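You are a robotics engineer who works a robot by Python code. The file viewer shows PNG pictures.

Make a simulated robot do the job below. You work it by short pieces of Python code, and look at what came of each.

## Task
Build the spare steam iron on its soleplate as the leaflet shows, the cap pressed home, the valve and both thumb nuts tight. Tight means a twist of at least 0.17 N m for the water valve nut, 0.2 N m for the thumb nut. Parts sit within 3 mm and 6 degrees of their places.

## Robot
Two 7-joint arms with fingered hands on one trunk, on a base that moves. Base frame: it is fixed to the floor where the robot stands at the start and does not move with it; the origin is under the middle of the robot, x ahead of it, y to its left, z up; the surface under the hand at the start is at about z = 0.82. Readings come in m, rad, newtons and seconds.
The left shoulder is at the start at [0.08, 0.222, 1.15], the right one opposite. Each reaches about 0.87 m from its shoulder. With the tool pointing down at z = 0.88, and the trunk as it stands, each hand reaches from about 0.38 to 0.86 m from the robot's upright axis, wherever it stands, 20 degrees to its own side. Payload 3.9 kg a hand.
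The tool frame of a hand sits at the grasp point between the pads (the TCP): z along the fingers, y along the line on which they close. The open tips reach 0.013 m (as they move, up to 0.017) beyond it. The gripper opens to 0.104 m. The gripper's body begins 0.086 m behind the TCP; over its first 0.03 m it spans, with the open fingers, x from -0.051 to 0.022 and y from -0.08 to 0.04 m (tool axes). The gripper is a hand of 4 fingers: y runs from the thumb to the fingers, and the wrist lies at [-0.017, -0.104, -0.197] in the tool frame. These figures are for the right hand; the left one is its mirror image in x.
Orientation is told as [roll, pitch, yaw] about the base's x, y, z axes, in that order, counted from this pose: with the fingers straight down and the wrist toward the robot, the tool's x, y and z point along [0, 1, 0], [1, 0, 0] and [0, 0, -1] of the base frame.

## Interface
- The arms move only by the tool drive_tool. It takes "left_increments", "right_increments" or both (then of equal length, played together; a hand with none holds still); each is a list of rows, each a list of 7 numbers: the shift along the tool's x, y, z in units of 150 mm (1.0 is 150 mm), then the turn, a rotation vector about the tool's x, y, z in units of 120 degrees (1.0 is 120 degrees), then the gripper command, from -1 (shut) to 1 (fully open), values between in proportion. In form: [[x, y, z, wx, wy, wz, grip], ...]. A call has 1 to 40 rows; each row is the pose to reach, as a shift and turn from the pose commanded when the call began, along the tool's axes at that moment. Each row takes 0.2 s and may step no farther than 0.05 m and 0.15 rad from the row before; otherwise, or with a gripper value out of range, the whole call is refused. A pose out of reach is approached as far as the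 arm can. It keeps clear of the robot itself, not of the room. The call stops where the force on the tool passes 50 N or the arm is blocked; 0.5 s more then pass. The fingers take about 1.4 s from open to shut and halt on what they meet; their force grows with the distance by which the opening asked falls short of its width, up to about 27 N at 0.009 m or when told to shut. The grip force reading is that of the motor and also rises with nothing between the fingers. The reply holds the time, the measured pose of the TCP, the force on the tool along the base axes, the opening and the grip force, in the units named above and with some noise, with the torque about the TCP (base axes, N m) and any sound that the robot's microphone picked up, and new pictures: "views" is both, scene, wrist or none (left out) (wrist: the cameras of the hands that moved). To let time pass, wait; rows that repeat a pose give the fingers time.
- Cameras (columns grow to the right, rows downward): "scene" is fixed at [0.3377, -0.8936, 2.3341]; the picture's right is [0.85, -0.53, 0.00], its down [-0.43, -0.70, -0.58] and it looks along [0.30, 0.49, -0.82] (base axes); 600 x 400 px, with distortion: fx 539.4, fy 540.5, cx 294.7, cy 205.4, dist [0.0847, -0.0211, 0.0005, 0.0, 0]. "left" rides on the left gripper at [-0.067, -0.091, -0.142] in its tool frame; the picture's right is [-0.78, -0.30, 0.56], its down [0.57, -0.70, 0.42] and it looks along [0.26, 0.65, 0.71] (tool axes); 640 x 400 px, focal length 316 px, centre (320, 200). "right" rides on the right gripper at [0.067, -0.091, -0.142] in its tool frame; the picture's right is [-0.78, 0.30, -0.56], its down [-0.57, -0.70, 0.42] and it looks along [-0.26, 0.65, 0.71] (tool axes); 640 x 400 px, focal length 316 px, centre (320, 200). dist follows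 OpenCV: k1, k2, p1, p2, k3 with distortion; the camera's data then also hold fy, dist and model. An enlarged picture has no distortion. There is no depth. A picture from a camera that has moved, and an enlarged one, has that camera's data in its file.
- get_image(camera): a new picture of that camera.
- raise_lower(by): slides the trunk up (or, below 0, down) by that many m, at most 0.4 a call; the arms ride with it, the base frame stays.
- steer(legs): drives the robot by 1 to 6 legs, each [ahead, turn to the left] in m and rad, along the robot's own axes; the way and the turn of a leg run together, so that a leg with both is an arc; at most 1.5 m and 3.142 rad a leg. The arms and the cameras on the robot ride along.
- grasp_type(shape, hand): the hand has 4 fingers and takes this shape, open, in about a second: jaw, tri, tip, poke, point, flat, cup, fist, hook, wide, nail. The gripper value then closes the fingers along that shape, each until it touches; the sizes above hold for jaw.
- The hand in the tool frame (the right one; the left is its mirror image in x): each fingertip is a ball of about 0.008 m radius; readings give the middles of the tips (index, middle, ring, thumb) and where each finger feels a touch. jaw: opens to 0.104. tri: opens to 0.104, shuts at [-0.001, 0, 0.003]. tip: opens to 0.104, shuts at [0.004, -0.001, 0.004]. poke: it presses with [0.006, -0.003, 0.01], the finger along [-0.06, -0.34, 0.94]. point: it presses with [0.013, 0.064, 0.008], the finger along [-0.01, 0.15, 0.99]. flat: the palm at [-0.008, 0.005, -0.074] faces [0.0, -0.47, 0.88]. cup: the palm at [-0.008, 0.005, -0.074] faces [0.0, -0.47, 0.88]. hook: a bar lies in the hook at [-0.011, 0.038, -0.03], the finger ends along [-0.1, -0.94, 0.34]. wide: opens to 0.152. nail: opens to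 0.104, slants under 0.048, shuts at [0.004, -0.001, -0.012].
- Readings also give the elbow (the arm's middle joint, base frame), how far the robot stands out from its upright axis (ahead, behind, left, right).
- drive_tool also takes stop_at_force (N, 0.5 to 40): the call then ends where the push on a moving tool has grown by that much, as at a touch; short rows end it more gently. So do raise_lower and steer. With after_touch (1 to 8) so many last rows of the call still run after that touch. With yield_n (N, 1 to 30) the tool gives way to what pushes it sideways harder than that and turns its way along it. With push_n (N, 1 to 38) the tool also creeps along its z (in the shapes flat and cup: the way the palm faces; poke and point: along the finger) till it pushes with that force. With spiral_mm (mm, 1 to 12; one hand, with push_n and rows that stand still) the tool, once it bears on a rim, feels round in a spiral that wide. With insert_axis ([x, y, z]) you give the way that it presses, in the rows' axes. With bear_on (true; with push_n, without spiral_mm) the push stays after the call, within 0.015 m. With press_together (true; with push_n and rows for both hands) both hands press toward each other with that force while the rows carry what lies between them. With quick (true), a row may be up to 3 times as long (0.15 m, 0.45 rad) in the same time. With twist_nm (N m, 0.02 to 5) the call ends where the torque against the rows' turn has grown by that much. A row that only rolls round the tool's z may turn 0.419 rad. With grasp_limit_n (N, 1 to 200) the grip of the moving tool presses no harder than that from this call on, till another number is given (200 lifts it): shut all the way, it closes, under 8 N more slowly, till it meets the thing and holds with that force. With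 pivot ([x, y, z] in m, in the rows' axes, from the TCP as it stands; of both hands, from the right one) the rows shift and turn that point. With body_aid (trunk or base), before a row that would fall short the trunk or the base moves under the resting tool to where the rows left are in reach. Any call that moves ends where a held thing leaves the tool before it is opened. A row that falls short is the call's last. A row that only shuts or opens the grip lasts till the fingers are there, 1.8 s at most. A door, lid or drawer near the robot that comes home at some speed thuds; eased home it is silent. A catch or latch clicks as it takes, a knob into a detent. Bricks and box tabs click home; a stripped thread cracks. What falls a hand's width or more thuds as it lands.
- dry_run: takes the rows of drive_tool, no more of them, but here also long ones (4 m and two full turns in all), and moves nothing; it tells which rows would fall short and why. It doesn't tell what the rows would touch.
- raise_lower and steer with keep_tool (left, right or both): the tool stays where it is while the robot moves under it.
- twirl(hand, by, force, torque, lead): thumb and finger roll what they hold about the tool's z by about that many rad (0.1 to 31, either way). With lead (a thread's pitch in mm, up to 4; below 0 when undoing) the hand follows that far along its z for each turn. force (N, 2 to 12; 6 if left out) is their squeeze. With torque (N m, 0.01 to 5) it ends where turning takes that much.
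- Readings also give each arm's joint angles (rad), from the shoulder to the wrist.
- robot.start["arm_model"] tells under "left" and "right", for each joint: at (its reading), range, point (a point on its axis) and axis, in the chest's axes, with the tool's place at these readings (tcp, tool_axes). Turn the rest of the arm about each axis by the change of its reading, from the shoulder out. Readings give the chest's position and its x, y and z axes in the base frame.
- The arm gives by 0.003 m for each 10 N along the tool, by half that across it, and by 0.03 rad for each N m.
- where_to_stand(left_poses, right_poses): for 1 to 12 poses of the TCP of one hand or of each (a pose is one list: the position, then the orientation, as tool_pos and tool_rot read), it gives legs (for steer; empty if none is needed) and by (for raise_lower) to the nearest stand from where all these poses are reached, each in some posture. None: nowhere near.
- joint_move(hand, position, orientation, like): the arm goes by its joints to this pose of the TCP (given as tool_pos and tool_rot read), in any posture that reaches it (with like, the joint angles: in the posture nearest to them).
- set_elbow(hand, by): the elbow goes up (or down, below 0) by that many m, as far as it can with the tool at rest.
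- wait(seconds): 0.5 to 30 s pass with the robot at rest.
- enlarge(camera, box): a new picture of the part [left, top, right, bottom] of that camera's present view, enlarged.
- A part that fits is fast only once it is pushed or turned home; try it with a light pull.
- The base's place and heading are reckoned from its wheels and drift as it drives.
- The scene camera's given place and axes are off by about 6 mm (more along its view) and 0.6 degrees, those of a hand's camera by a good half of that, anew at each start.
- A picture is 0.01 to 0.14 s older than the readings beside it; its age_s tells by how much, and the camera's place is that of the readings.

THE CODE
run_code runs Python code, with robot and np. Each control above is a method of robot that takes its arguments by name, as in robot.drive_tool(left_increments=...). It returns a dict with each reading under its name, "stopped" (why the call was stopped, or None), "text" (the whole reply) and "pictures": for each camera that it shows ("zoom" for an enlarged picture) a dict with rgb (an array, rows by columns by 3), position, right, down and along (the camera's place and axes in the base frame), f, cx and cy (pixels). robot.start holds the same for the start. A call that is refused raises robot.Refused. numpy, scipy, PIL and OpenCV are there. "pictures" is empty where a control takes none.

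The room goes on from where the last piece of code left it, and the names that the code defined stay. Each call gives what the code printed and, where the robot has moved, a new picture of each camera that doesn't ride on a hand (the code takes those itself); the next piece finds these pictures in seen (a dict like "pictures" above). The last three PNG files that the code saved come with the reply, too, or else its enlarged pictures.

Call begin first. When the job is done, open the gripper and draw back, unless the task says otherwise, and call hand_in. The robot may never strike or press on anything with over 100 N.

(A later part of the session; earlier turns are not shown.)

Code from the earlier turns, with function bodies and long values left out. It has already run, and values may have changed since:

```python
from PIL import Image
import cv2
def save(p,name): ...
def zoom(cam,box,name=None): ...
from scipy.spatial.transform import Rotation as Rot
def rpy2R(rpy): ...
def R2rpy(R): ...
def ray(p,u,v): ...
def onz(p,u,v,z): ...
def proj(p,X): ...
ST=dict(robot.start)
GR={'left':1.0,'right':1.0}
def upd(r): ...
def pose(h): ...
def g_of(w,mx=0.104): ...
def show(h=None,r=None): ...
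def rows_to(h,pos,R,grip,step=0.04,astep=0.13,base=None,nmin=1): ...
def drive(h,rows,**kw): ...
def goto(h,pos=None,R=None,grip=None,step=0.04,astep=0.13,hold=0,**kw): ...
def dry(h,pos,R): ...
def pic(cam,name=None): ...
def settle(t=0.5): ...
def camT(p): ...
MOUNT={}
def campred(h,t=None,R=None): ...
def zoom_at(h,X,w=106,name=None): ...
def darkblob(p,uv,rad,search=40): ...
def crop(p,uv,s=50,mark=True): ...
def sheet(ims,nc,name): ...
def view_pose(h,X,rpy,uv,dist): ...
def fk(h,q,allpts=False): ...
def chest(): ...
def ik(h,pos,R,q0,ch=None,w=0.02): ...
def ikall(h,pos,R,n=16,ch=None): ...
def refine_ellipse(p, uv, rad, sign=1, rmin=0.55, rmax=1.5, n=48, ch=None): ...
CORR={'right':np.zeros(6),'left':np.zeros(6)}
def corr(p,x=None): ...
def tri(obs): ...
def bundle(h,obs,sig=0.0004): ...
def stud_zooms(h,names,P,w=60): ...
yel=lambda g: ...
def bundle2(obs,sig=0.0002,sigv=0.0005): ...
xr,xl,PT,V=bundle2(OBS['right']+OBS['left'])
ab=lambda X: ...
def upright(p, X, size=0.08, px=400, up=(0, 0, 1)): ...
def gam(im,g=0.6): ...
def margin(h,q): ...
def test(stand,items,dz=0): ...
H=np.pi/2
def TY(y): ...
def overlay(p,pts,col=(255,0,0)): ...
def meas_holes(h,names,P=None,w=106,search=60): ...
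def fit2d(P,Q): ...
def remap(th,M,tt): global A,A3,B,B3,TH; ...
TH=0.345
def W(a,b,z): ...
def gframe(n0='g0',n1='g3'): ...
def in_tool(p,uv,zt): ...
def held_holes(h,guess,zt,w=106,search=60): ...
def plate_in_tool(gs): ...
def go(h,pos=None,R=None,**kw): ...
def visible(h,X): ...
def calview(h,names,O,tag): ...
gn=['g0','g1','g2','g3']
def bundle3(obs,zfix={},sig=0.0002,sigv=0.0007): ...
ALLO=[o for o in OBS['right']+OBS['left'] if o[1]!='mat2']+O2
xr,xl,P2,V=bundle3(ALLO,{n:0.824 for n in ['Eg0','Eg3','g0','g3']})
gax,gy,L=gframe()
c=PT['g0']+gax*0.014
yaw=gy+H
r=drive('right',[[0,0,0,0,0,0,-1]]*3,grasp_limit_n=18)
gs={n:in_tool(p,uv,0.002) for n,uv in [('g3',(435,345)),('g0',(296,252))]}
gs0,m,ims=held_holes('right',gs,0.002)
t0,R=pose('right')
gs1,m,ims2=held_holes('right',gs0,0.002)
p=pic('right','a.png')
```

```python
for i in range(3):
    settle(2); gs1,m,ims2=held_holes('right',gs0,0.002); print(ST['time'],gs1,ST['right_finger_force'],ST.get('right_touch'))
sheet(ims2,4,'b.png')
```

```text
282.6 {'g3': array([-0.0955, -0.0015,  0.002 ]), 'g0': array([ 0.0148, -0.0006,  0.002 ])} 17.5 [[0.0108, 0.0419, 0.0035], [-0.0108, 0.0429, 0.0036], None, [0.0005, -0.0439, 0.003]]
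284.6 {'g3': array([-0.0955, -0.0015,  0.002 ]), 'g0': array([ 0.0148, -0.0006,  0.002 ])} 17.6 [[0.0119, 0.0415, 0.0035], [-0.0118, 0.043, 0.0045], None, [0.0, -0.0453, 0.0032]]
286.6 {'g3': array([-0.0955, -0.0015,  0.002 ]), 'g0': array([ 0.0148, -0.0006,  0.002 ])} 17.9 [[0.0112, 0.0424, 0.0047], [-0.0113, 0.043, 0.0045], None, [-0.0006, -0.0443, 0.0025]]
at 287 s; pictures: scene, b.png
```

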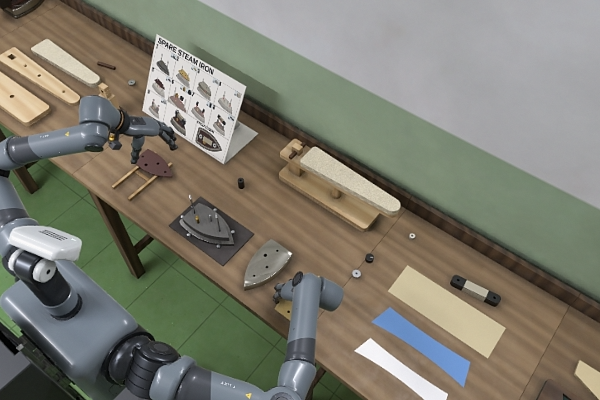

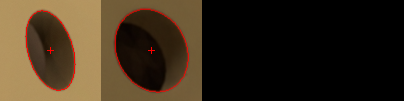

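```python
seen_=set()
for o in ALLO:
    p=o[0]; k=(p['hand'],)+tuple(np.round(p['tcp'][0],4))
    if k in seen_: continue
    seen_.add(k); t,R=p['tcp']; c,Rc=camT(p); print(p['hand'],R.T@(c-t),Rot.from_matrix(MOUNT[p['hand']][1].T@R.T@Rc).as_rotvec())
for i in range(6):
    r=settle(0.5); t,R=pose('right'); p=pic('right'); c,Rc=camT(p); print(t,ST['right_tool_rot'],R.T@(c-t),c,p['age_s'])
```

```text
right [ 0.0679 -0.0891 -0.1433] [-0.0044  0.0011 -0.0016]
right [ 0.0656 -0.0903 -0.1435] [-0.0012  0.0019 -0.0001]
right [ 0.0661 -0.0921 -0.1418] [-0.0038  0.0025 -0.002 ]
right [ 0.0661 -0.0908 -0.1431] [-0.0031  0.0007  0.002 ]
right [ 0.0675 -0.0889 -0.1415] [-0.003   0.0025 -0.0004]
right [ 0.068  -0.0883 -0.1415] [-0.0026  0.002   0.0005]
right [ 0.0666 -0.0894 -0.1434] [-0.0023  0.0013  0.0002]
right [ 0.066  -0.0889 -0.1409] [-0.0012  0.0025 -0.0016]
right [ 0.0661 -0.0898 -0.1418] [-0.0018  0.0009  0.0003]
right [ 0.0671 -0.0902 -0.1431] [-0.0027  0.0011  0.0005]
right [ 0.067  -0.0887 -0.142 ] [-0.0059  0.0007 -0.0014]
right [ 0.066  -0.0908 -0.1433] [-0.0032  0.0014  0.    ]
right [ 0.0645 -0.0918 -0.1422] [-0.0027  0.0016 -0.0002]
right [ 0.0663 -0.0907 -0.1429] [-0.001   0.001   0.0014]
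left [-0.0665 -0.0901 -0.1415] [-0.0017  0.      0.0006]
left [-0.067  -0.0918 -0.1403] [ 0.0006 -0.0035 -0.0013]
left [-0.0683 -0.0919 -0.141 ] [-0.0004 -0.001   0.001 ]
left [-0.0664 -0.0896 -0.1428] [-0.0002  0.0005 -0.0007]
left [-0.0679 -0.0919 -0.1416] [-0.0012 -0.0023 -0.0011]
left [-0.0678 -0.0916 -0.1422] [-0.0013 -0.0006 -0.0003]
left [-0.0664 -0.0908 -0.1412] [-0.0006 -0.0018 -0.0035]
left [-0.0684 -0.0892 -0.1418] [ 0.0005  0.     -0.0004]
left [-0.0667 -0.0908 -0.1435] [-0.0031 -0.0002 -0.0011]
left [-0.0672 -0.0912 -0.1428] [ 0.0014  0.0002 -0.0036]
left [-0.0682 -0.0892 -0.1438] [-0.0001 -0.0027  0.0005]
right [ 0.067  -0.0919 -0.1424] [-0.0034  0.0007 -0.0016]
right [ 0.066  -0.0915 -0.1412] [-0.0036  0.0018  0.0005]
right [ 0.0657 -0.0906 -0.1434] [-0.0016  0.0009  0.0024]
right [ 0.0651 -0.0895 -0.142 ] [-0.0037  0.0033 -0.0006]
right [ 0.0672 -0.0884 -0.1434] [-0.0052  0.0003  0.0007]
right [ 0.0677 -0.0907 -0.1436] [-0.0023 -0.0004  0.001 ]
[ 0.7003 -0.3282  0.8454] [-0.004, 0.003, 1.916] [ 0.066  -0.0904 -0.1416] [ 0.6681 -0.4354  0.987 ] 0.026
[ 0.7003 -0.3282  0.8454] [-0.004, 0.003, 1.916] [ 0.066  -0.0904 -0.1416] [ 0.6681 -0.4354  0.987 ] 0.034
[ 0.7003 -0.3282  0.8454] [-0.004, 0.003, 1.916] [ 0.066  -0.0904 -0.1416] [ 0.6681 -0.4354  0.987 ] 0.042
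[ 0.7003 -0.3282  0.8454] [-0.004, 0.003, 1.916] [ 0.066  -0.0904 -0.1416] [ 0.6681 -0.4354  0.987 ] 0.016
[ 0.7003 -0.3282  0.8454] [-0.004, 0.003, 1.916] [ 0.066  -0.0904 -0.1416] [ 0.6681 -0.4354  0.987 ] 0.024
[ 0.7003 -0.3282  0.8454] [-0.004, 0.003, 1.916] [ 0.066  -0.0904 -0.1416] [ 0.6681 -0.4354  0.987 ] 0.032
at 290 s; pictures: scene
```

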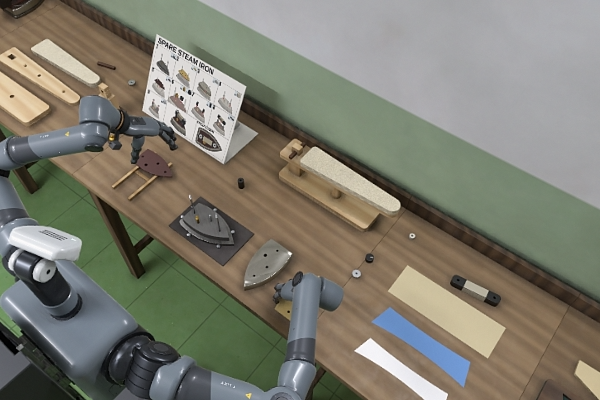

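```python
for h in ['left','right']:
    S={}
    for o in ALLO:
        p=o[0]
        if p['hand']==h: t,R=p['tcp']; c,Rc=camT(p); S[tuple(np.round(t,4))]=(R.T@(c-t),R.T@Rc)
    Rm=Rot.from_matrix([s[1] for s in S.values()]).mean().as_matrix(); tm=np.mean([s[0] for s in S.values()],0); print(h,tm,Rm.T)
    MOUNT[h]=(np.array([0.067*(1 if h=='right' else -1),-0.091,-0.142])*0.5+tm*0.5,Rm)
def fuse(p):
    if 'tcp' not in p or p.get('fused'): return p
    t,R=p['tcp']; h=p['hand']; c,Rc=camT(p); c2=t+R@MOUNT[h][0]; R2=R@MOUNT[h][1]
    if np.linalg.norm(c-c2)>0.006: return p
    Rm=Rot.from_matrix([Rc,R2]).mean().as_matrix(); q=dict(p); q.update(position=(c+c2)/2,right=Rm[:,0],down=Rm[:,1],along=Rm[:,2],fused=True); return q
def corr(p,x=None):
    p=fuse(p)
    if x is None: x=CORR[p['hand']]
    c,Rc=camT(p); R2=Rc@Rot.from_rotvec(x[3:6]).as_matrix(); q=dict(p); q.update(position=c+Rc@x[:3],right=R2[:,0],down=R2[:,1],along=R2[:,2]); return q
def toolcam(p):
    h=p['hand']; x=CORR[h]; c,Rc=MOUNT[h]; R2=Rc@Rot.from_rotvec(x[3:6]).as_matrix(); q=dict(p); q.pop('hand'); q.update(position=c+Rc@x[:3],right=R2[:,0],down=R2[:,1],along=R2[:,2]); return q
def in_tool(p,uv,zt): return onz(toolcam(p),uv[0],uv[1],zt)
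xr,xl,P2,V=bundle3([(fuse(o[0]),o[1],o[2]) for o in ALLO],{n:0.824 for n in ['Eg0','Eg3','g0','g3']},sigv=0.0005)
print({k:float(round(v[2],4)) for k,v in P2.items()}); CORR['right']=xr; CORR['left']=xl
def hpic(h,name=None):
    p=pic(h,name); p['hand']=h; p['tcp']=pose(h); return p
def cam_pose(h,C,X,uv,R0_):
    # smallest turn from tool rotation R0_ that puts X at pixel uv, with the camera at C
    d=np.array(X)-C; d/=np.linalg.norm(d); e=R0_@MOUNT[h][1]@np.array([(uv[0]-320)/315.5,(uv[1]-200)/315.5,1]); e/=np.linalg.norm(e)
    ax=np.cross(e,d); R=Rot.from_rotvec(ax/np.linalg.norm(ax)*np.arccos(e@d)).as_matrix()@R0_
    return C-R@MOUNT[h][0],R
SC=(PT['rear']+PT['front'])/2
tL,RL=cam_pose('left',W(0.52,0.22,1.13),SC,(450,170),rpy2R(TY(-1.2))); print(ab(tL),tL[2],R2rpy(RL)); print(dry('left',tL,RL))
go('left',tL,RL); settle(1); p=hpic('left','a.png'); z=zoom_at('left',SC-[0,0,0.03],w=160); Image.fromarray(overlay(z,[PT[n] for n in ['rear','front','valve','shaft']])).save('b.png')
```

```text
left [-0.0673 -0.0907 -0.142 ] [[-0.7761 -0.2953  0.5572]
 [ 0.5721 -0.7015  0.425 ]
 [ 0.2654  0.6486  0.7134]]
right [ 0.0665 -0.0901 -0.1425] [[-0.7758  0.2964 -0.5569]
 [-0.5728 -0.7011  0.4248]
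 [-0.2645  0.6486  0.7137]]
R [-0.0011 -0.0004  0.0016  0.0031 -0.0034 -0.0059] [0.0004 0.0004 0.0006 0.0013 0.0011 0.0012]
L [-0.0042 -0.0037 -0.0001  0.005  -0.0047  0.002 ] [0.0005 0.0006 0.0007 0.0013 0.0011 0.0011]
rms 0.18227322128002849 view shifts mm [0.3346 0.3615 0.2785]
{'Eg0': 0.8236, 'Eg1': 0.8236, 'Eg2': 0.8237, 'Eg3': 0.8239, 'cov0': 0.8489, 'cov1': 0.8488, 'cov2': 0.8489, 'cov3': 0.8487, 'front': 0.958, 'g0': 0.8242, 'g1': 0.8241, 'g2': 0.8237, 'g3': 0.824, 'mat3': 0.8255, 'matc': 0.8249, 'p1': 0.8365, 'p2': 0.8353, 'p3': 0.8348, 'p4': 0.835, 'p5': 0.836, 'p6': 0.8354, 'postL': 0.8579, 'rear': 0.9589, 's0': 0.8391, 's1': 0.8394, 's2': 0.8399, 'sa': 0.8395, 'sb': 0.8382, 'shaft': 0.8926, 'valve': 0.8938}
[0.6317 0.0996] 1.0526403381433935 [-0.0919 -0.5562 -0.8015]
every row is in reach
left fingertips at the last pose, as now bent (base frame): [[0.584, 0.268, 1.082], [0.602, 0.282, 1.08], [0.619, 0.3, 1.081], [0.522, 0.349, 1.02]]
at 293 s; pictures: scene, a.png, b.png
```

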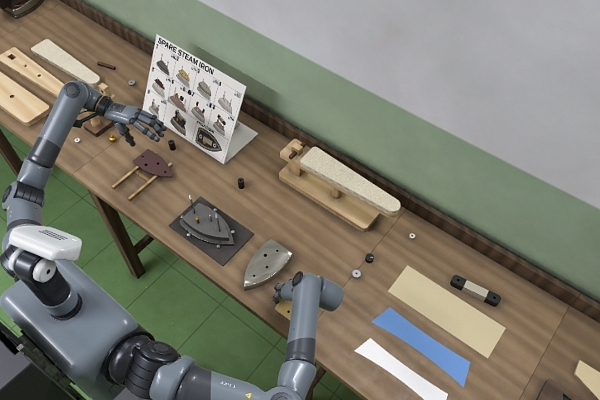

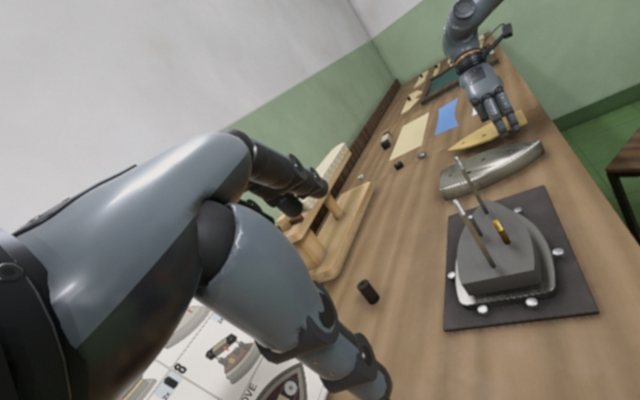

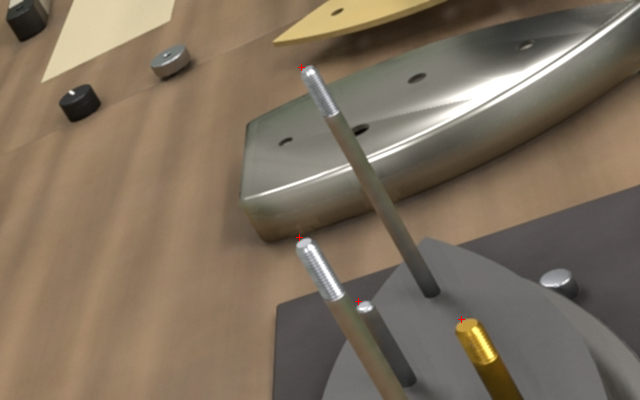

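```python
for n,z in dict(rear=0.9585,front=0.9585,valve=0.8935,shaft=0.8925).items(): PT[n][2]=z
gs1,m,ims2=held_holes('right',gs0,0.002)
from scipy.optimize import brentq
def plate_pose(m,n0,n1,z0,L=0.1121):
    a=in_tool(m[n0][0],m[n0][1],z0); z1=brentq(lambda z:np.linalg.norm(in_tool(m[n1][0],m[n1][1],z)-a)-L,z0-0.02,z0+0.02)
    return a,in_tool(m[n1][0],m[n1][1],z1)
h0,h3=plate_pose(m,'g0','g3',0.0017); print(h0,h3)
def align_pose(h0,h3,S0,S3,ztop,roll=0):
    # tool pose that puts tool-frame points h0,h3 (plate top) over S0,S3, level, at height ztop
    ex=(h3-h0)/np.linalg.norm(h3-h0); up=np.array([0,np.sin(roll),-np.cos(roll)]); ey=np.cross(up,ex); ey/=np.linalg.norm(ey); Tm=np.stack([ex,ey,np.cross(ex,ey)],1)
    wx=np.r_[(S3-S0)[:2],0]; wx/=np.linalg.norm(wx); Wm=np.stack([wx,np.cross([0,0,1],wx),[0,0,1]],1)
    R=Wm@Tm.T; return np.r_[S0[:2],ztop]-R@h0,R
tG,RG=align_pose(h0,h3,PT['rear'],PT['front'],0.9585+0.004+0.012); print(ab(tG),tG[2],R2rpy(RG))
t0,R=pose('right'); go('right',W(0.58,-0.53,0.92),R,step=0.015); go('right',W(0.60,-0.45,1.0),TY(0.9),step=0.02,astep=0.08)
go('right',tG+[0,0,0.025],RG,step=0.02,astep=0.08); go('right',tG,RG,step=0.008); settle(1); show('right'); print(ST.get('right_touch'))
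pR=hpic('right','a.png'); z=zoom_at('left',SC,w=130,name='b.png')
```

```text
[ 0.0156 -0.0008  0.0017] [-0.0965 -0.0006  0.0034]
[ 0.6045 -0.1141] 0.9764329041597253 [-0.0149 -0.      0.352 ]
right t 302.5 pos [0.606  0.1031 0.9775] rot [-0.014  0.004  0.351] F [0.8, -0.2, -1.0] T [0.0, 0.02, 0.02] w 0.0835 gf 17.9 | stopped: None
[[0.011, 0.0422, 0.0043], [-0.0115, 0.0425, 0.0041], None, [-0.0002, -0.0442, 0.0032]]
at 302 s; pictures: scene, a.png, b.png
```

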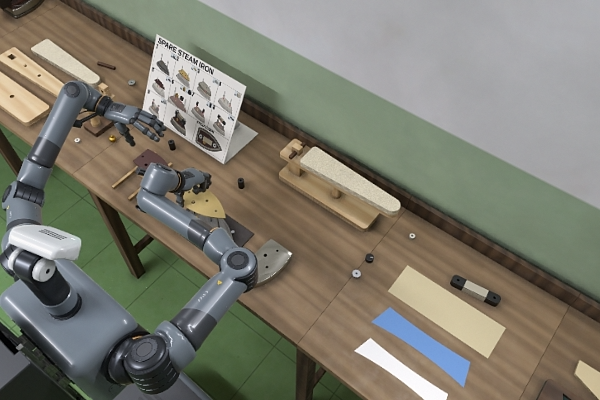

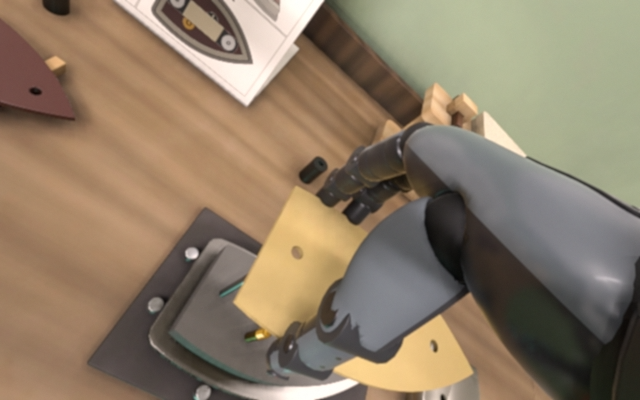

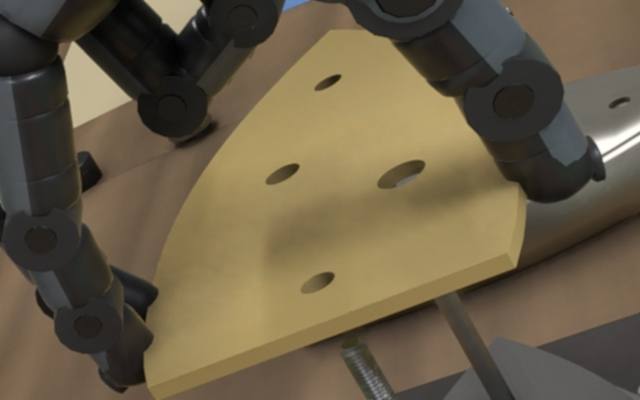

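```python
def plumb(p,uv,X,wmm=14,up=8,down=60,s=10,g=0.75,marks=(3,)):
    # upright strip: the vertical line under pixel uv (taken at the range of X) is the middle column; s px per mm
    q=corr(p) if 'hand' in p else p; o,d=ray(q,*uv); P=o+d*np.linalg.norm(np.array(X)-o)
    r=np.cross(d,[0,0,1]); r/=np.linalg.norm(r)
    xs=np.arange(-wmm*s,wmm*s+1)/s/1000; zs=np.arange(up*s,-down*s-1,-1)/s/1000
    G=P+xs[None,:,None]*r+zs[:,None,None]*np.array([0,0,1.]); UV=proj(q,G).astype(np.float32)
    im=cv2.remap(np.asarray(q['rgb']).astype(np.uint8),UV[...,0],UV[...,1],cv2.INTER_CUBIC); raw=im.copy(); im=gam(im,g)
    im[::4,wmm*s]=[255,0,0]
    for mk in marks:
        im[::6,int(round((wmm-mk)*s))]=[0,255,255]; im[::6,int(round((wmm+mk)*s))]=[0,255,255]
    for k in range(0,down+1,5): im[(up+k)*s,:(14 if k%10==0 else 7)]=[255,255,255]
    return im,raw,r
def hole_fit(p,uv,rad,ch=yel):
    return refine_ellipse(p,uv,rad,ch=ch,rmin=0.25,rmax=1.5,n=72)
def seg_hole(p,uv,R=30,thr=None):
    # hole = the region around uv whose colour differs from the plate ring around it
    im=cv2.GaussianBlur(np.asarray(p['rgb']).astype(np.float32),(0,0),0.8); H_,W_=im.shape[:2]; yy,xx=np.mgrid[:H_,:W_]; rr=np.hypot(xx-uv[0],yy-uv[1])
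    ring=(rr>R)&(rr<R*1.15); Am=np.c_[np.ones(ring.sum()),xx[ring],yy[ring]]; co=np.linalg.lstsq(Am,im[ring],rcond=None)[0]
    D=np.linalg.norm(im-(co[0]+xx[...,None]*co[1]+yy[...,None]*co[2]),axis=2)
    if thr is None: thr=max(10,0.3*np.percentile(D[rr<R],97))
    mk=cv2.morphologyEx(((D>thr)&(rr<R)).astype(np.uint8),cv2.MORPH_OPEN,np.ones((3,3))); cs,_=cv2.findContours(mk,cv2.RETR_EXTERNAL,cv2.CHAIN_APPROX_NONE)
    c=max(cs,key=cv2.contourArea); e=cv2.fitEllipse(c.astype(np.float32)); return np.array(e[0]),e
def plate_check(cam,items,w=106,down=45,name='a.png',R=None):
    ims=[]; out=[]
    for X,dn in items:
        z=zoom_at(cam,X-[0,0,dn/2000*0.9],w=w); q=corr(z); uv0=proj(q,X); Rr=R or 0.0075*z['f']/((X-q['position'])@q['along'])
        uv,e=seg_hole(z,uv0,Rr); uv,e=seg_hole(z,uv,Rr); zz=dict(z); im=np.array(z['rgb']).astype(np.uint8).copy(); cv2.ellipse(im,e,(0,255,0),1); zz['rgb']=im
        a,raw,r=plumb(zz,uv,X,down=dn); ims.append(a); out.append((z,uv,r)); print('right dir (a,b)',ab(r))
    return ims,out
t,R=pose('right')
ims,out=plate_check('left',[(t+R@h0,50),(t+R@h3,80)],w=130)
ims2,out2=plate_check('right',[(t+R@h0,125)],w=200)
sheet(ims+[cv2.resize(ims2[0][-850:],None,fx=1,fy=1)],3,'a.png')
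```

```text
right dir (a,b) [-0.9682 -0.2503]
right dir (a,b) [-0.9824 -0.1869]
right dir (a,b) [-0.5263 -0.8503]
at 302 s; pictures: a.png
```

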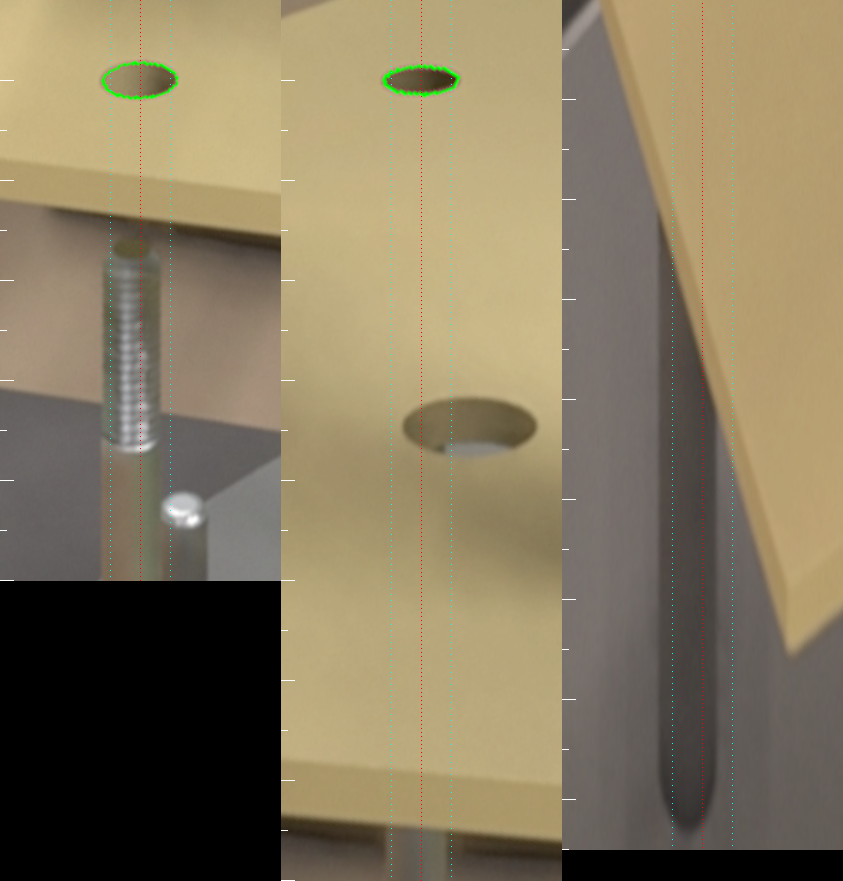

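```python
def rel(h,da=0,db=0,dz=0,yaw=0,rv=None,piv=None,n=None,step=0.002,hold=0,grip=None,**kw):
    # relative move from the commanded pose; shifts in mm along the bench axes, turn about piv (tool frame)
    t,R=pose(h); d=(da*A3+db*B3+np.array([0,0,dz]))/1000; w=np.array([0,0,yaw])+(0 if rv is None else np.array(rv)); piv=np.zeros(3) if piv is None else np.array(piv)
    dl=R.T@d; wl=R.T@w
    if n is None: n=max(1,int(np.ceil(np.linalg.norm(d)/step-1e-6)),int(np.ceil(np.linalg.norm(w)/0.05)))
    g=GR[h] if grip is None else grip; rows=[]
    for i in range(1,n+1):
        s=i/n; sh=dl*s+piv-Rot.from_rotvec(wl*s).apply(piv); rows.append(list(sh/0.15)+list(wl*s/np.radians(120))+[g])
    r=drive(h,rows+[rows[-1]]*hold,**kw)
    if r['stopped']: print('STOPPED:',r['stopped'][:120])
    return r
rel('right',0.6,1.35,-9,yaw=-0.004,piv=h0); settle(1); show('right')
t,R=pose('right')
ims,out=plate_check('left',[(t+R@h0,50),(t+R@h3,85)],w=130)
ims2,out2=plate_check('right',[(t+R@h0,115)],w=200)
sheet(ims+[ims2[0][-850:]],3,'a.png')
```

```text
right t 305.0 pos [0.6075 0.1048 0.9685] rot [-0.014  0.004  0.351] F [-0.9, 0.7, -1.2] T [-0.02, -0.02, 0.01] w 0.0841 gf 18.1 | stopped: None
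right dir (a,b) [-0.9674 -0.2531]
right dir (a,b) [-0.982 -0.189]
right dir (a,b) [-0.5257 -0.8507]
at 305 s; pictures: scene, a.png
```

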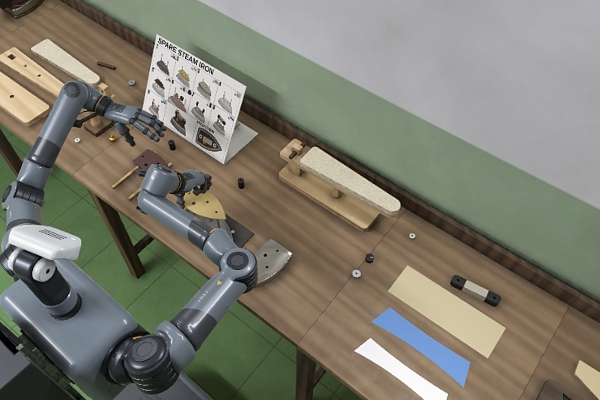

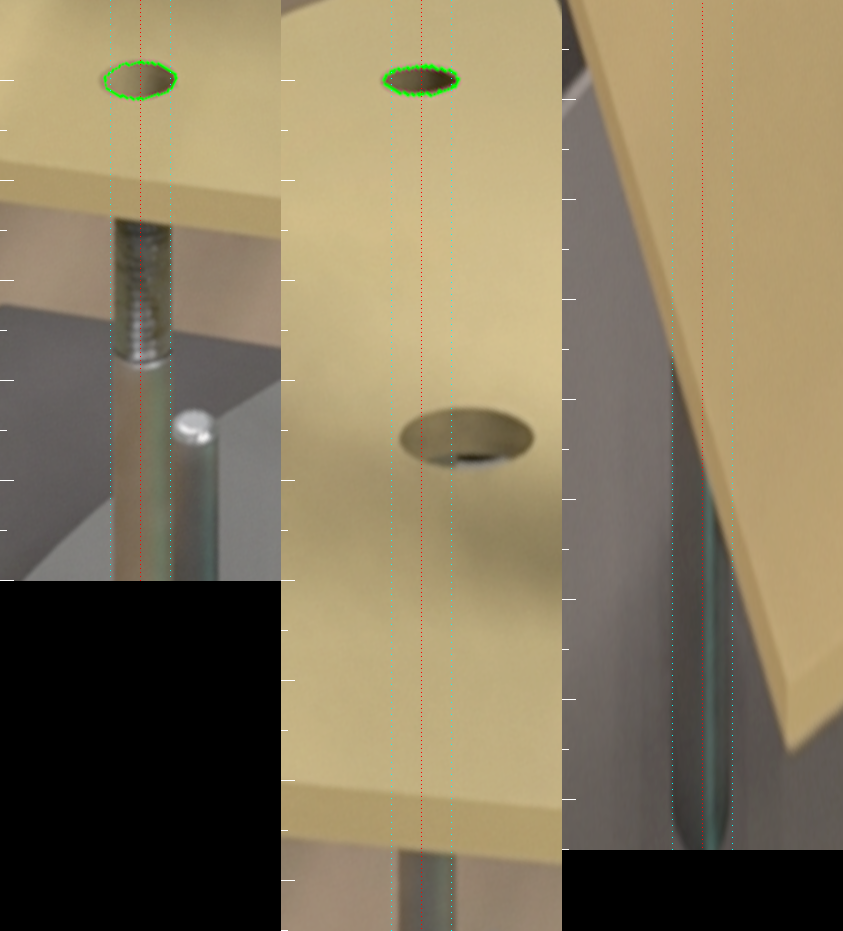

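```python
rel('right',-0.4,0.3,-1)
r=rel('right',0,0,-14,step=0.001,stop_at_force=2.0); settle(); show('right')
t,R=pose('right'); zoom_at('left',SC,w=130,name='a.png'); p=hpic('right','b.png')
```

```text
right t 309.5 pos [0.6055 0.1066 0.9528] rot [-0.012  0.003  0.351] F [0.6, -0.4, -0.4] T [0.01, 0.01, 0.04] w 0.0837 gf 17.9 | stopped: None
at 309 s; pictures: scene, a.png, b.png
```

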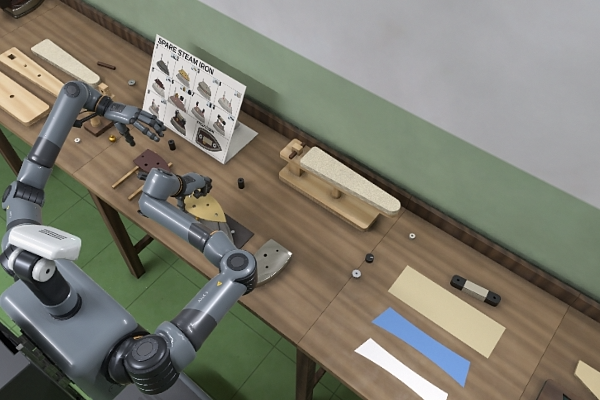

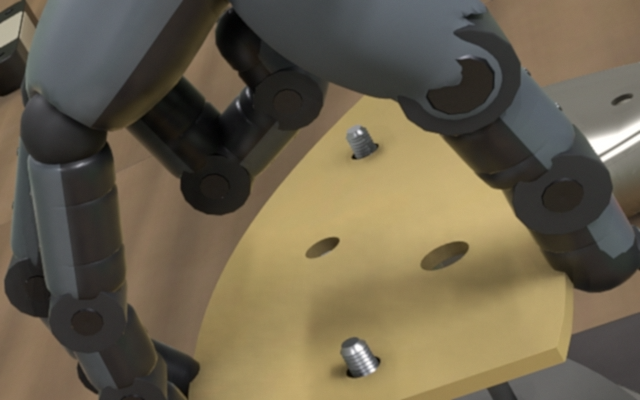

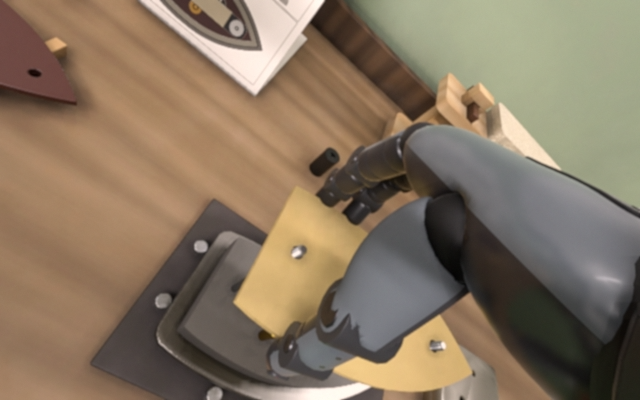

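```python
r=rel('right',0,0,-50,step=0.003,stop_at_force=3.0); show('right')
if not r['stopped']:
    r=rel('right',0,0,-20,step=0.0015,stop_at_force=3.0); 
settle(); show('right'); print(ST.get('right_touch'))
t,R=pose('right'); zoom_at('left',SC-[0,0,0.04],w=200,name='a.png'); p=hpic('right','b.png')
```

```text
right t 313.4 pos [0.6058 0.1051 0.9035] rot [-0.014  0.005  0.349] F [-0.2, 0.4, 0.0] T [-0.02, 0.0, 0.0] w 0.0838 gf 18.2 | stopped: None
right t 317.2 pos [0.6057 0.1058 0.8826] rot [-0.013  0.004  0.35 ] F [0.0, -0.3, -0.5] T [0.02, 0.03, 0.03] w 0.0838 gf 17.4 | stopped: None
[[0.011, 0.0427, 0.0042], [-0.0117, 0.0434, 0.0036], None, [0.0001, -0.044, 0.0027]]
at 317 s; pictures: scene, a.png, b.png
```

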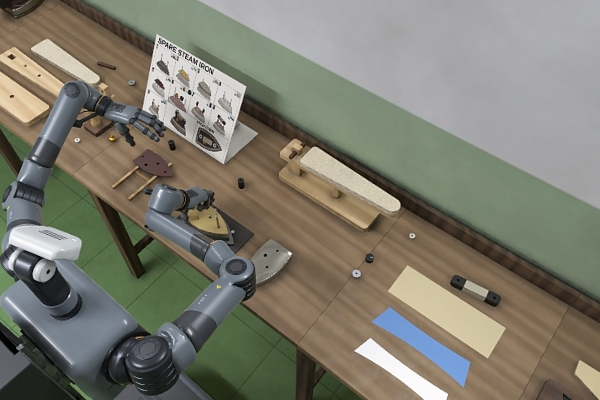

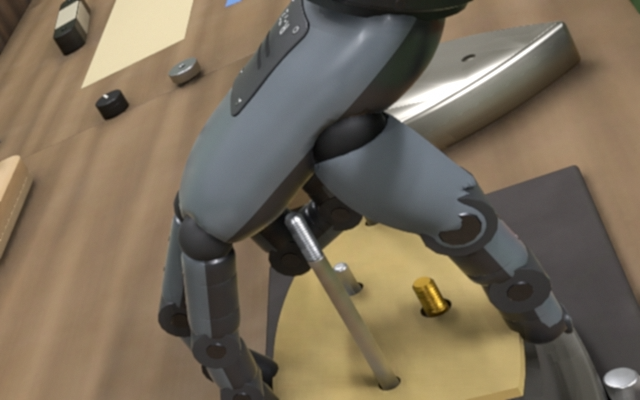

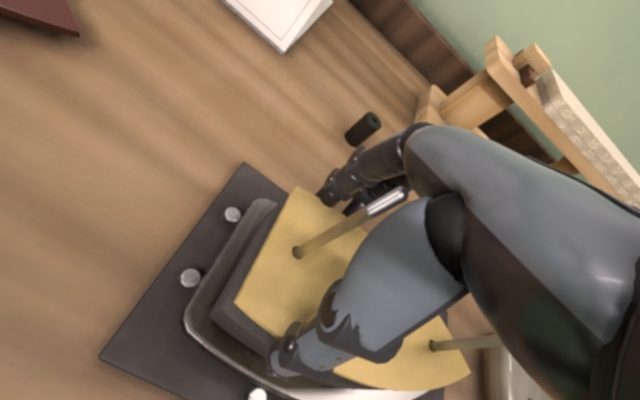

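```python
r=rel('right',0,0,-18,step=0.001,stop_at_force=2.5); show('right'); print(r.get('right_touch'))
if r['stopped']: rel('right',0,0,1)
r=drive('right',[[0,0,0,0,0,0,1.0]]*2); show('right')
rel('right',0,0,20,step=0.004,stop_at_force=4); rel('right',0,0,100,step=0.015); settle()
zoom_at('left',SC-[0,0,0.07],w=200,name='a.png'); p=hpic('right','b.png')
```

```text
STOPPED: stopped in row 13 (right hand): the force on the tool changed by as much as was asked; the commanded pose now lies on th
right t 320.3 pos [0.6061 0.1054 0.8721] rot [-0.011  0.005  0.348] F [0.5, -0.1, 1.3] T [0.06, 0.08, 0.0] w 0.0834 gf 18.1 | stopped: stopped in row 13 (right hand): the force on the tool changed by as much as was asked; the commanded pose now lies on the row's line, as far along as the tool got
[[0.0107, 0.0407, 0.003], [-0.0115, 0.043, 0.0046], None, [0.0003, -0.0452, 0.0029]]
right t 326.4 pos [0.6056 0.1051 0.8726] rot [-0.013  0.004  0.349] F [1.7, -1.5, 0.7] T [0.0, 0.1, -0.01] w 0.1 gf 0.1 | stopped: None
at 330 s; pictures: scene, a.png, b.png
```

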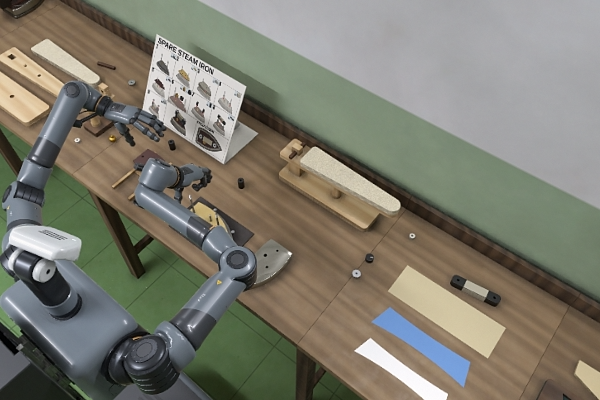

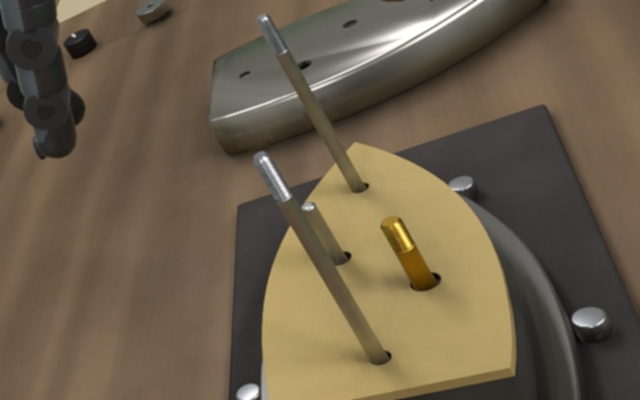

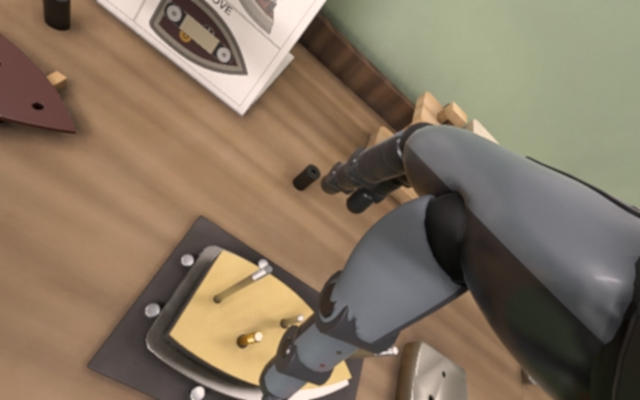

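```python
z=zoom_at('left',SC-[0,0,0.05],w=200); q=corr(z)
def stud_strip(z,n,down=110,s=6,wmm=14):
    q=corr(z); return plumb(z,proj(q,PT[n]),PT[n],down=down,s=s,wmm=wmm)[0]
sheet([stud_strip(z,'rear'),stud_strip(z,'front'),stud_strip(z,'valve',50),stud_strip(z,'shaft',50)],4,'a.png')
go('right',W(0.58,-0.25,1.03),TY(0.1)); cc=(PT['cov0']+PT['cov3'])/2
t,R=view_pose('right',cc,TY(0.0),(170,280),0.33); go('right',t,R); settle(1)
m,ims=meas_holes('right',['cov0','cov1','cov2','cov3'])
for n in m: print(n,ab(m[n][2]),ab(PT[n]))
pc=zoom_at('right',cc-[0,0,0.01],w=330,name='b.png')
```

```text
cov0 [ 0.665  -0.3976] [ 0.6671 -0.3984]
cov1 [ 0.629  -0.3784] [ 0.6309 -0.3791]
cov2 [ 0.5999 -0.4083] [ 0.6016 -0.4091]
cov3 [ 0.5528 -0.397 ] [ 0.5544 -0.3978]
at 334 s; pictures: scene, a.png, b.png
```

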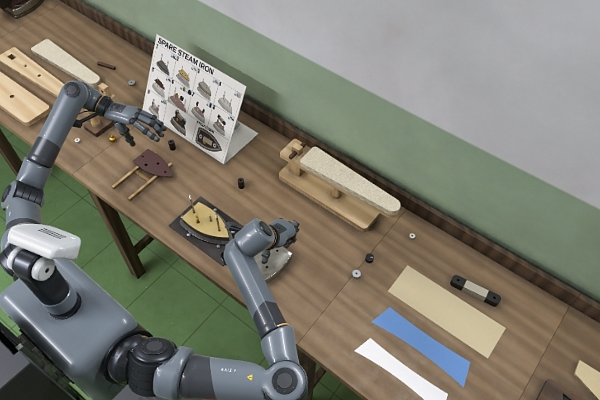

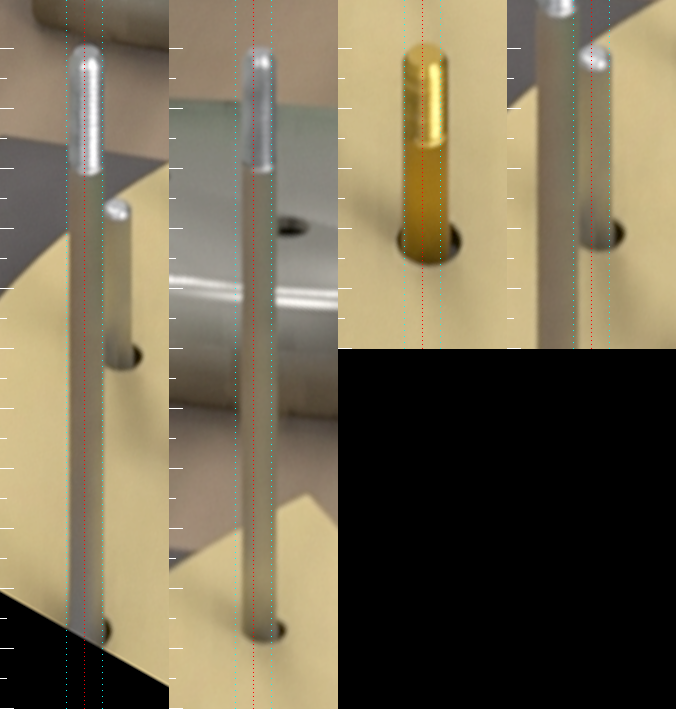

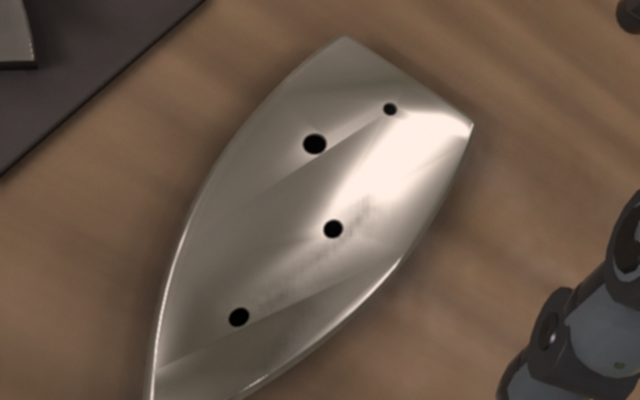

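```python
for n in m: PT[n]=(m[n][2]+PT[n])/2
q=corr(pc); o=m['cov0'][2]; ax=m['cov3'][2]-o; ax/=np.linalg.norm(ax); lf=np.cross([0,0,1],ax)
for uv in [(343,36),(285,77),(243,123),(203,185),(172,255),(152,340),(147,395),(474,125),(450,182),(402,262),(350,315),(260,385)]:
    X=onz(q,*uv,0.8485)-o; print(uv,round(X@ax,4),round(X@lf,4))
print(ab(q['position']))
upd(robot.grasp_type(shape='wide',hand='right')); GR['right']=1.0; print(ST['right_fingertips'],ST['right_grip_width'])
for g in [0.7,0.5,0.3,0.2]:
    drive('right',[[0,0,0,0,0,0,g]]); print(g,ST['right_fingertips'],ST['right_grip_width'])
```

```text
(343, 36) -0.0203 -0.042
(285, 77) 0.0158 -0.0496
(243, 123) 0.045 -0.0496
(203, 185) 0.0757 -0.0446
(172, 255) 0.1037 -0.0356
(152, 340) 0.1311 -0.021
(147, 395) 0.1462 -0.0102
(474, 125) -0.0196 0.0427
(450, 182) 0.0161 0.0473
(402, 262) 0.0625 0.0467
(350, 315) 0.0925 0.0386
(260, 385) 0.129 0.0223
[ 0.5152 -0.3868]
[[0.0156, 0.0813, -0.013], [-0.0106, 0.0818, -0.011], [-0.0377, 0.078, -0.0131], [-0.0001, -0.0835, -0.0133]] 0.1441
0.7 [[0.0141, 0.0702, -0.0046], [-0.011, 0.0721, -0.0025], [-0.0367, 0.0726, -0.0071], [-0.0004, -0.0718, -0.0035]] 0.129
0.5 [[0.0131, 0.062, 0.0005], [-0.0108, 0.0631, 0.0011], [-0.0349, 0.0649, -0.002], [-0.0002, -0.0591, 0.001]] 0.1142
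0.3 [[0.0125, 0.0559, 0.0037], [-0.0113, 0.057, 0.004], [-0.0353, 0.057, 0.0005], [0.0001, -0.0557, 0.0016]] 0.0964
0.2 [[0.0121, 0.0529, 0.0056], [-0.0104, 0.0531, 0.0041], [-0.0341, 0.0534, -0.0001], [-0.0004, -0.0528, 0.0022]] 0.0948
at 341 s; pictures: scene
```

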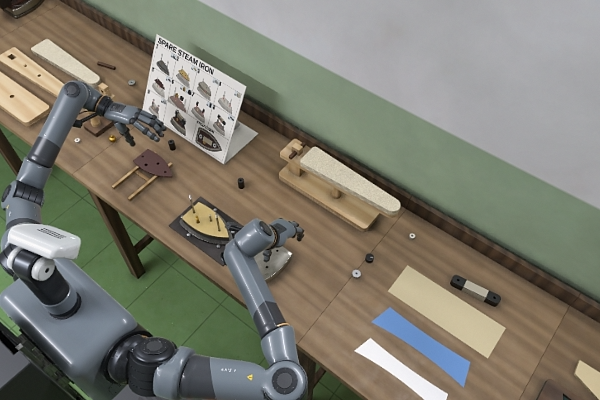

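```python
upd(robot.grasp_type(shape='jaw',hand='right')); GR['right']=1.0
go('right',W(0.58,-0.75,1.10),TY(0.9))
upd(robot.grasp_type(shape='wide',hand='left')); GR['left']=1.0
cax,cy_,L=gframe('cov0','cov3'); print(cy_-TH,L)
c=PT['cov0']+cax*0.060; yawc=cy_+H; yawc=(yawc+np.pi)%(2*np.pi)-np.pi; print(yawc-TH)
go('left',W(0.60,-0.05,1.08),TY(-1.2)); go('left',np.r_[c[:2],1.06],[0,0,yawc],grip=0.6); go('left',np.r_[c[:2],0.89],[0,0,yawc],step=0.025); settle(1); show('left'); print(ST['left_fingertips'])
p=hpic('left'); t0,R=pose('left')
Image.fromarray(overlay(p,[PT['cov%d'%i] for i in range(4)]+[np.r_[(t0+R@np.array(f))[:2],0.8485] for f in ST['left_fingertips']])).save('a.png')
hpic('right','b.png')
```

```text
-3.1469767740859993 0.11243632563851527
-1.576180447291103
left t 352.6 pos [ 0.7067 -0.1637  0.8873] rot [-0.001  0.004 -1.22 ] F [-0.8, 0.2, 0.0] T [0.02, -0.02, 0.0] w 0.1222 gf 0.0 | stopped: None
[[-0.0129, 0.0671, -0.0027], [0.0114, 0.0693, -0.0021], [0.036, 0.0695, -0.0047], [-0.0005, -0.0691, -0.0045]]
at 353 s; pictures: scene, a.png, b.png
```

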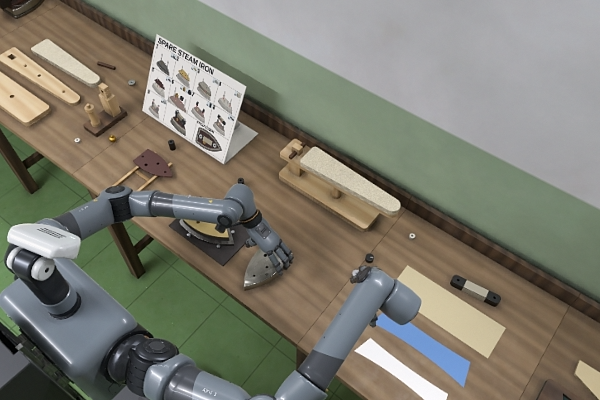

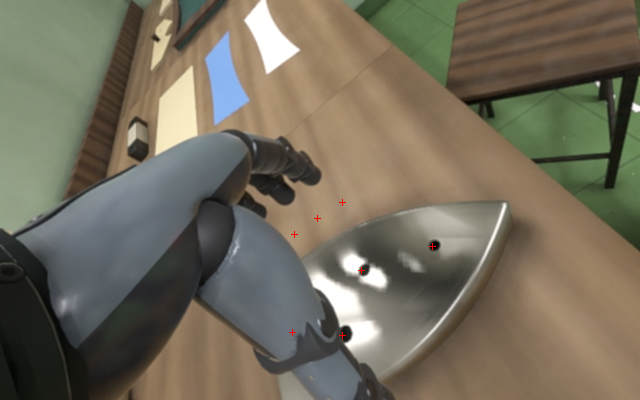

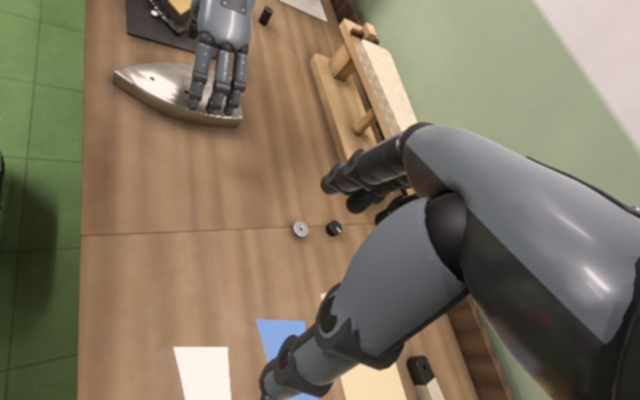

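```python
c2=c-0.001*A3
r=go('left',np.r_[c2[:2],0.842],[0,0,yawc],step=0.004,stop_at_force=3); show('left')
r=drive('left',[[0,0,0,0,0,0,-1]]*3,grasp_limit_n=20); settle(); show('left'); print(ST.get('left_touch'),ST['left_fingertips'])
t,R=pose('left'); cs={n:R.T@(PT[n]-t) for n in ['cov2','cov3']}; cs0,m0,ims=held_holes('left',cs,t[2]-0.8485); print(cs0); zc=t[2]-0.8485
rel('left',0,0,12,step=0.002); settle(2); show('left'); print(ST.get('left_touch'))
cs1,m1,ims2=held_holes('left',cs0,zc); print(cs1); sheet(ims+ims2,4,'b.png')
hpic('left','a.png')
```

```text
left t 358.1 pos [ 0.7064 -0.1616  0.8445] rot [-0.002  0.003 -1.219] F [-0.1, 0.6, 0.1] T [0.02, -0.02, -0.04] w 0.1222 gf 0.0 | stopped: None
left t 361.4 pos [ 0.7062 -0.1613  0.8445] rot [ 0.001  0.009 -1.218] F [-0.5, -1.0, 1.0] T [0.18, 0.02, 0.03] w 0.089 gf 19.9 | stopped: None
[[-0.0106, 0.0441, 0.0], [0.0111, 0.0472, 0.0046], [0.0339, 0.0473, 0.0009], [-0.0001, -0.0497, -0.0029]] [[-0.0114, 0.0482, 0.0046], [0.0113, 0.0531, 0.004], [0.034, 0.0531, 0.0006], [-0.0001, -0.0573, 0.0025]]
{'cov2': array([-0.0048,  0.0088, -0.004 ]), 'cov3': array([-0.0515, -0.001 , -0.004 ])}
left t 365.6 pos [ 0.7056 -0.16    0.8551] rot [-0.002  0.003 -1.22 ] F [0.5, -0.4, -1.5] T [0.01, 0.01, 0.0] w 0.089 gf 20.4 | stopped: None
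[[-0.0106, 0.0434, 0.0026], [0.0108, 0.0461, 0.0038], [0.0344, 0.047, 0.0012], [0.0004, -0.0508, -0.0018]]
{'cov2': array([-0.0048,  0.0083, -0.004 ]), 'cov3': array([-0.0512, -0.0013, -0.004 ])}
at 366 s; pictures: scene, b.png, a.png
```

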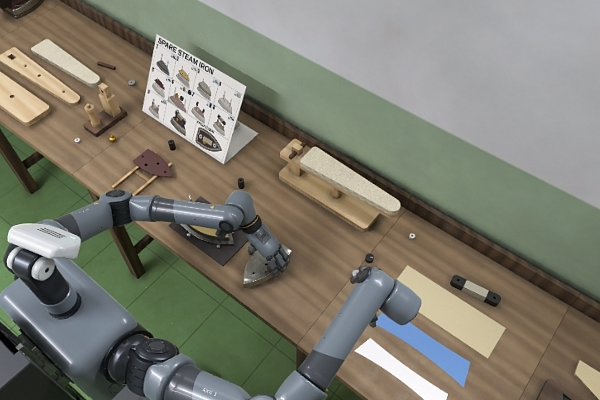

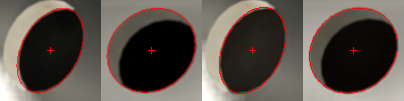

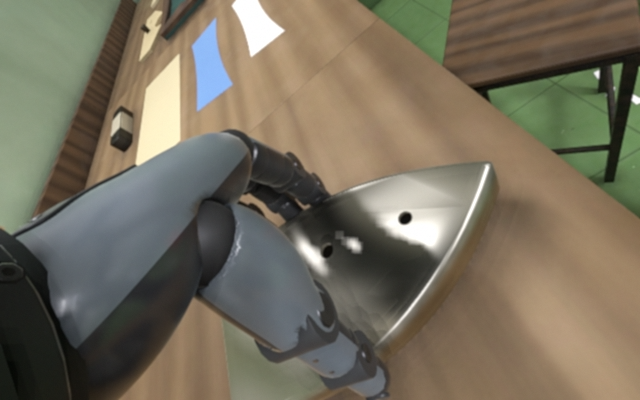

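```python
settle(3); cs1,m1,ims2=held_holes('left',cs0,zc); print(cs1)
k3=cs1['cov3']; k0=k3+0.1121*np.array([np.cos(-0.012),np.sin(-0.012),0])
tC,RC=align_pose(k0,k3,PT['rear'],PT['front'],0.9585+0.028+0.008); print(ab(tC),tC[2],R2rpy(RC))
t0,R=pose('left'); go('left',np.r_[t0[:2],1.01],R,step=0.015); go('left',tC+[0,0,0.02],RC,step=0.02,astep=0.07); go('left',tC,RC,step=0.008); show('left'); print(ST.get('left_touch'),ST['left_joint angles'])
for C in [W(0.45,-0.50,1.09),W(0.50,-0.55,1.10),W(0.72,-0.52,1.10),W(0.75,-0.48,1.08)]:
  for y in [1.2,1.7]:
    tR,RR=cam_pose('right',C,SC,(190,170),rpy2R(TY(y))); print(ab(C),y,ab(tR),tR[2],R2rpy(RR),dry('right',tR,RR)[:140].split('\n')[0])
```

```text
{'cov2': array([-0.0048,  0.008 , -0.004 ]), 'cov3': array([-0.0512, -0.0011, -0.004 ])}
[ 0.6054 -0.1593] 0.9905 [0.     0.     0.3423]
left t 382.5 pos [0.6215 0.061  0.9917] rot [-0.003  0.     0.341] F [0.5, -0.1, -1.4] T [-0.02, -0.01, 0.02] w 0.0951 gf 20.4 | stopped: None
[[-0.0109, 0.0433, 0.004], [0.0125, 0.0455, 0.0045], [0.0347, 0.0468, 0.0008], [-0.0004, -0.0518, -0.0005]] [0.799, 0.981, -0.738, 2.274, 0.73, -1.637, 1.21]
[ 0.45 -0.5 ] 1.2 [ 0.5877 -0.3956] 1.0348398899930542 [-0.0374 -0.6578  1.4341] every row is in reach
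[ 0.45 -0.5 ] 1.7 [ 0.5879 -0.3859] 1.0608551271206508 [-0.4307 -0.6258  1.7817] every row is in reach
[ 0.5  -0.55] 1.2 [ 0.6176 -0.4273] 1.0368012455900564 [ 0.0866 -0.6464  1.4867] every row is in reach
[ 0.5  -0.55] 1.7 [ 0.6192 -0.4185] 1.062553110615984 [-0.303  -0.6499  1.8314] every row is in reach
[ 0.72 -0.52] 1.2 [ 0.7479 -0.3671] 1.0064495146487031 [ 0.4694 -0.5056  1.7149] right hand would fall short: row 7, 8 (row 7: the arm is stretched; short by 0.006 m and 0.017 rad; no clear posture reaches the last pose f
[ 0.72 -0.52] 1.7 [ 0.754  -0.3559] 1.0306157640402955 [ 0.129  -0.6188  2.0121] right hand would fall short: row 8 (row 8: the arm is stretched; short by 0.052 m and 0.122 rad; no clear posture reaches the last pose from
[ 0.75 -0.48] 1.2 [ 0.7571 -0.3257] 0.9850381057154814 [ 0.5513 -0.4912  1.7658] right hand would fall short: row 7, 8 (row 7: the arm is stretched; short by 0.047 m and 0.087 rad; no clear posture reaches the last pose f
[ 0.75 -0.48] 1.7 [ 0.7639 -0.3138] 1.0086780079532773 [ 0.2195 -0.6254  2.0492] right hand would fall short: row 8, 9 (row 8: the arm is stretched; short by 0.043 m and 0.087 rad; no clear posture reaches the last pose f
at 383 s; pictures: scene, 548_zoom.png, 549_zoom.png
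```

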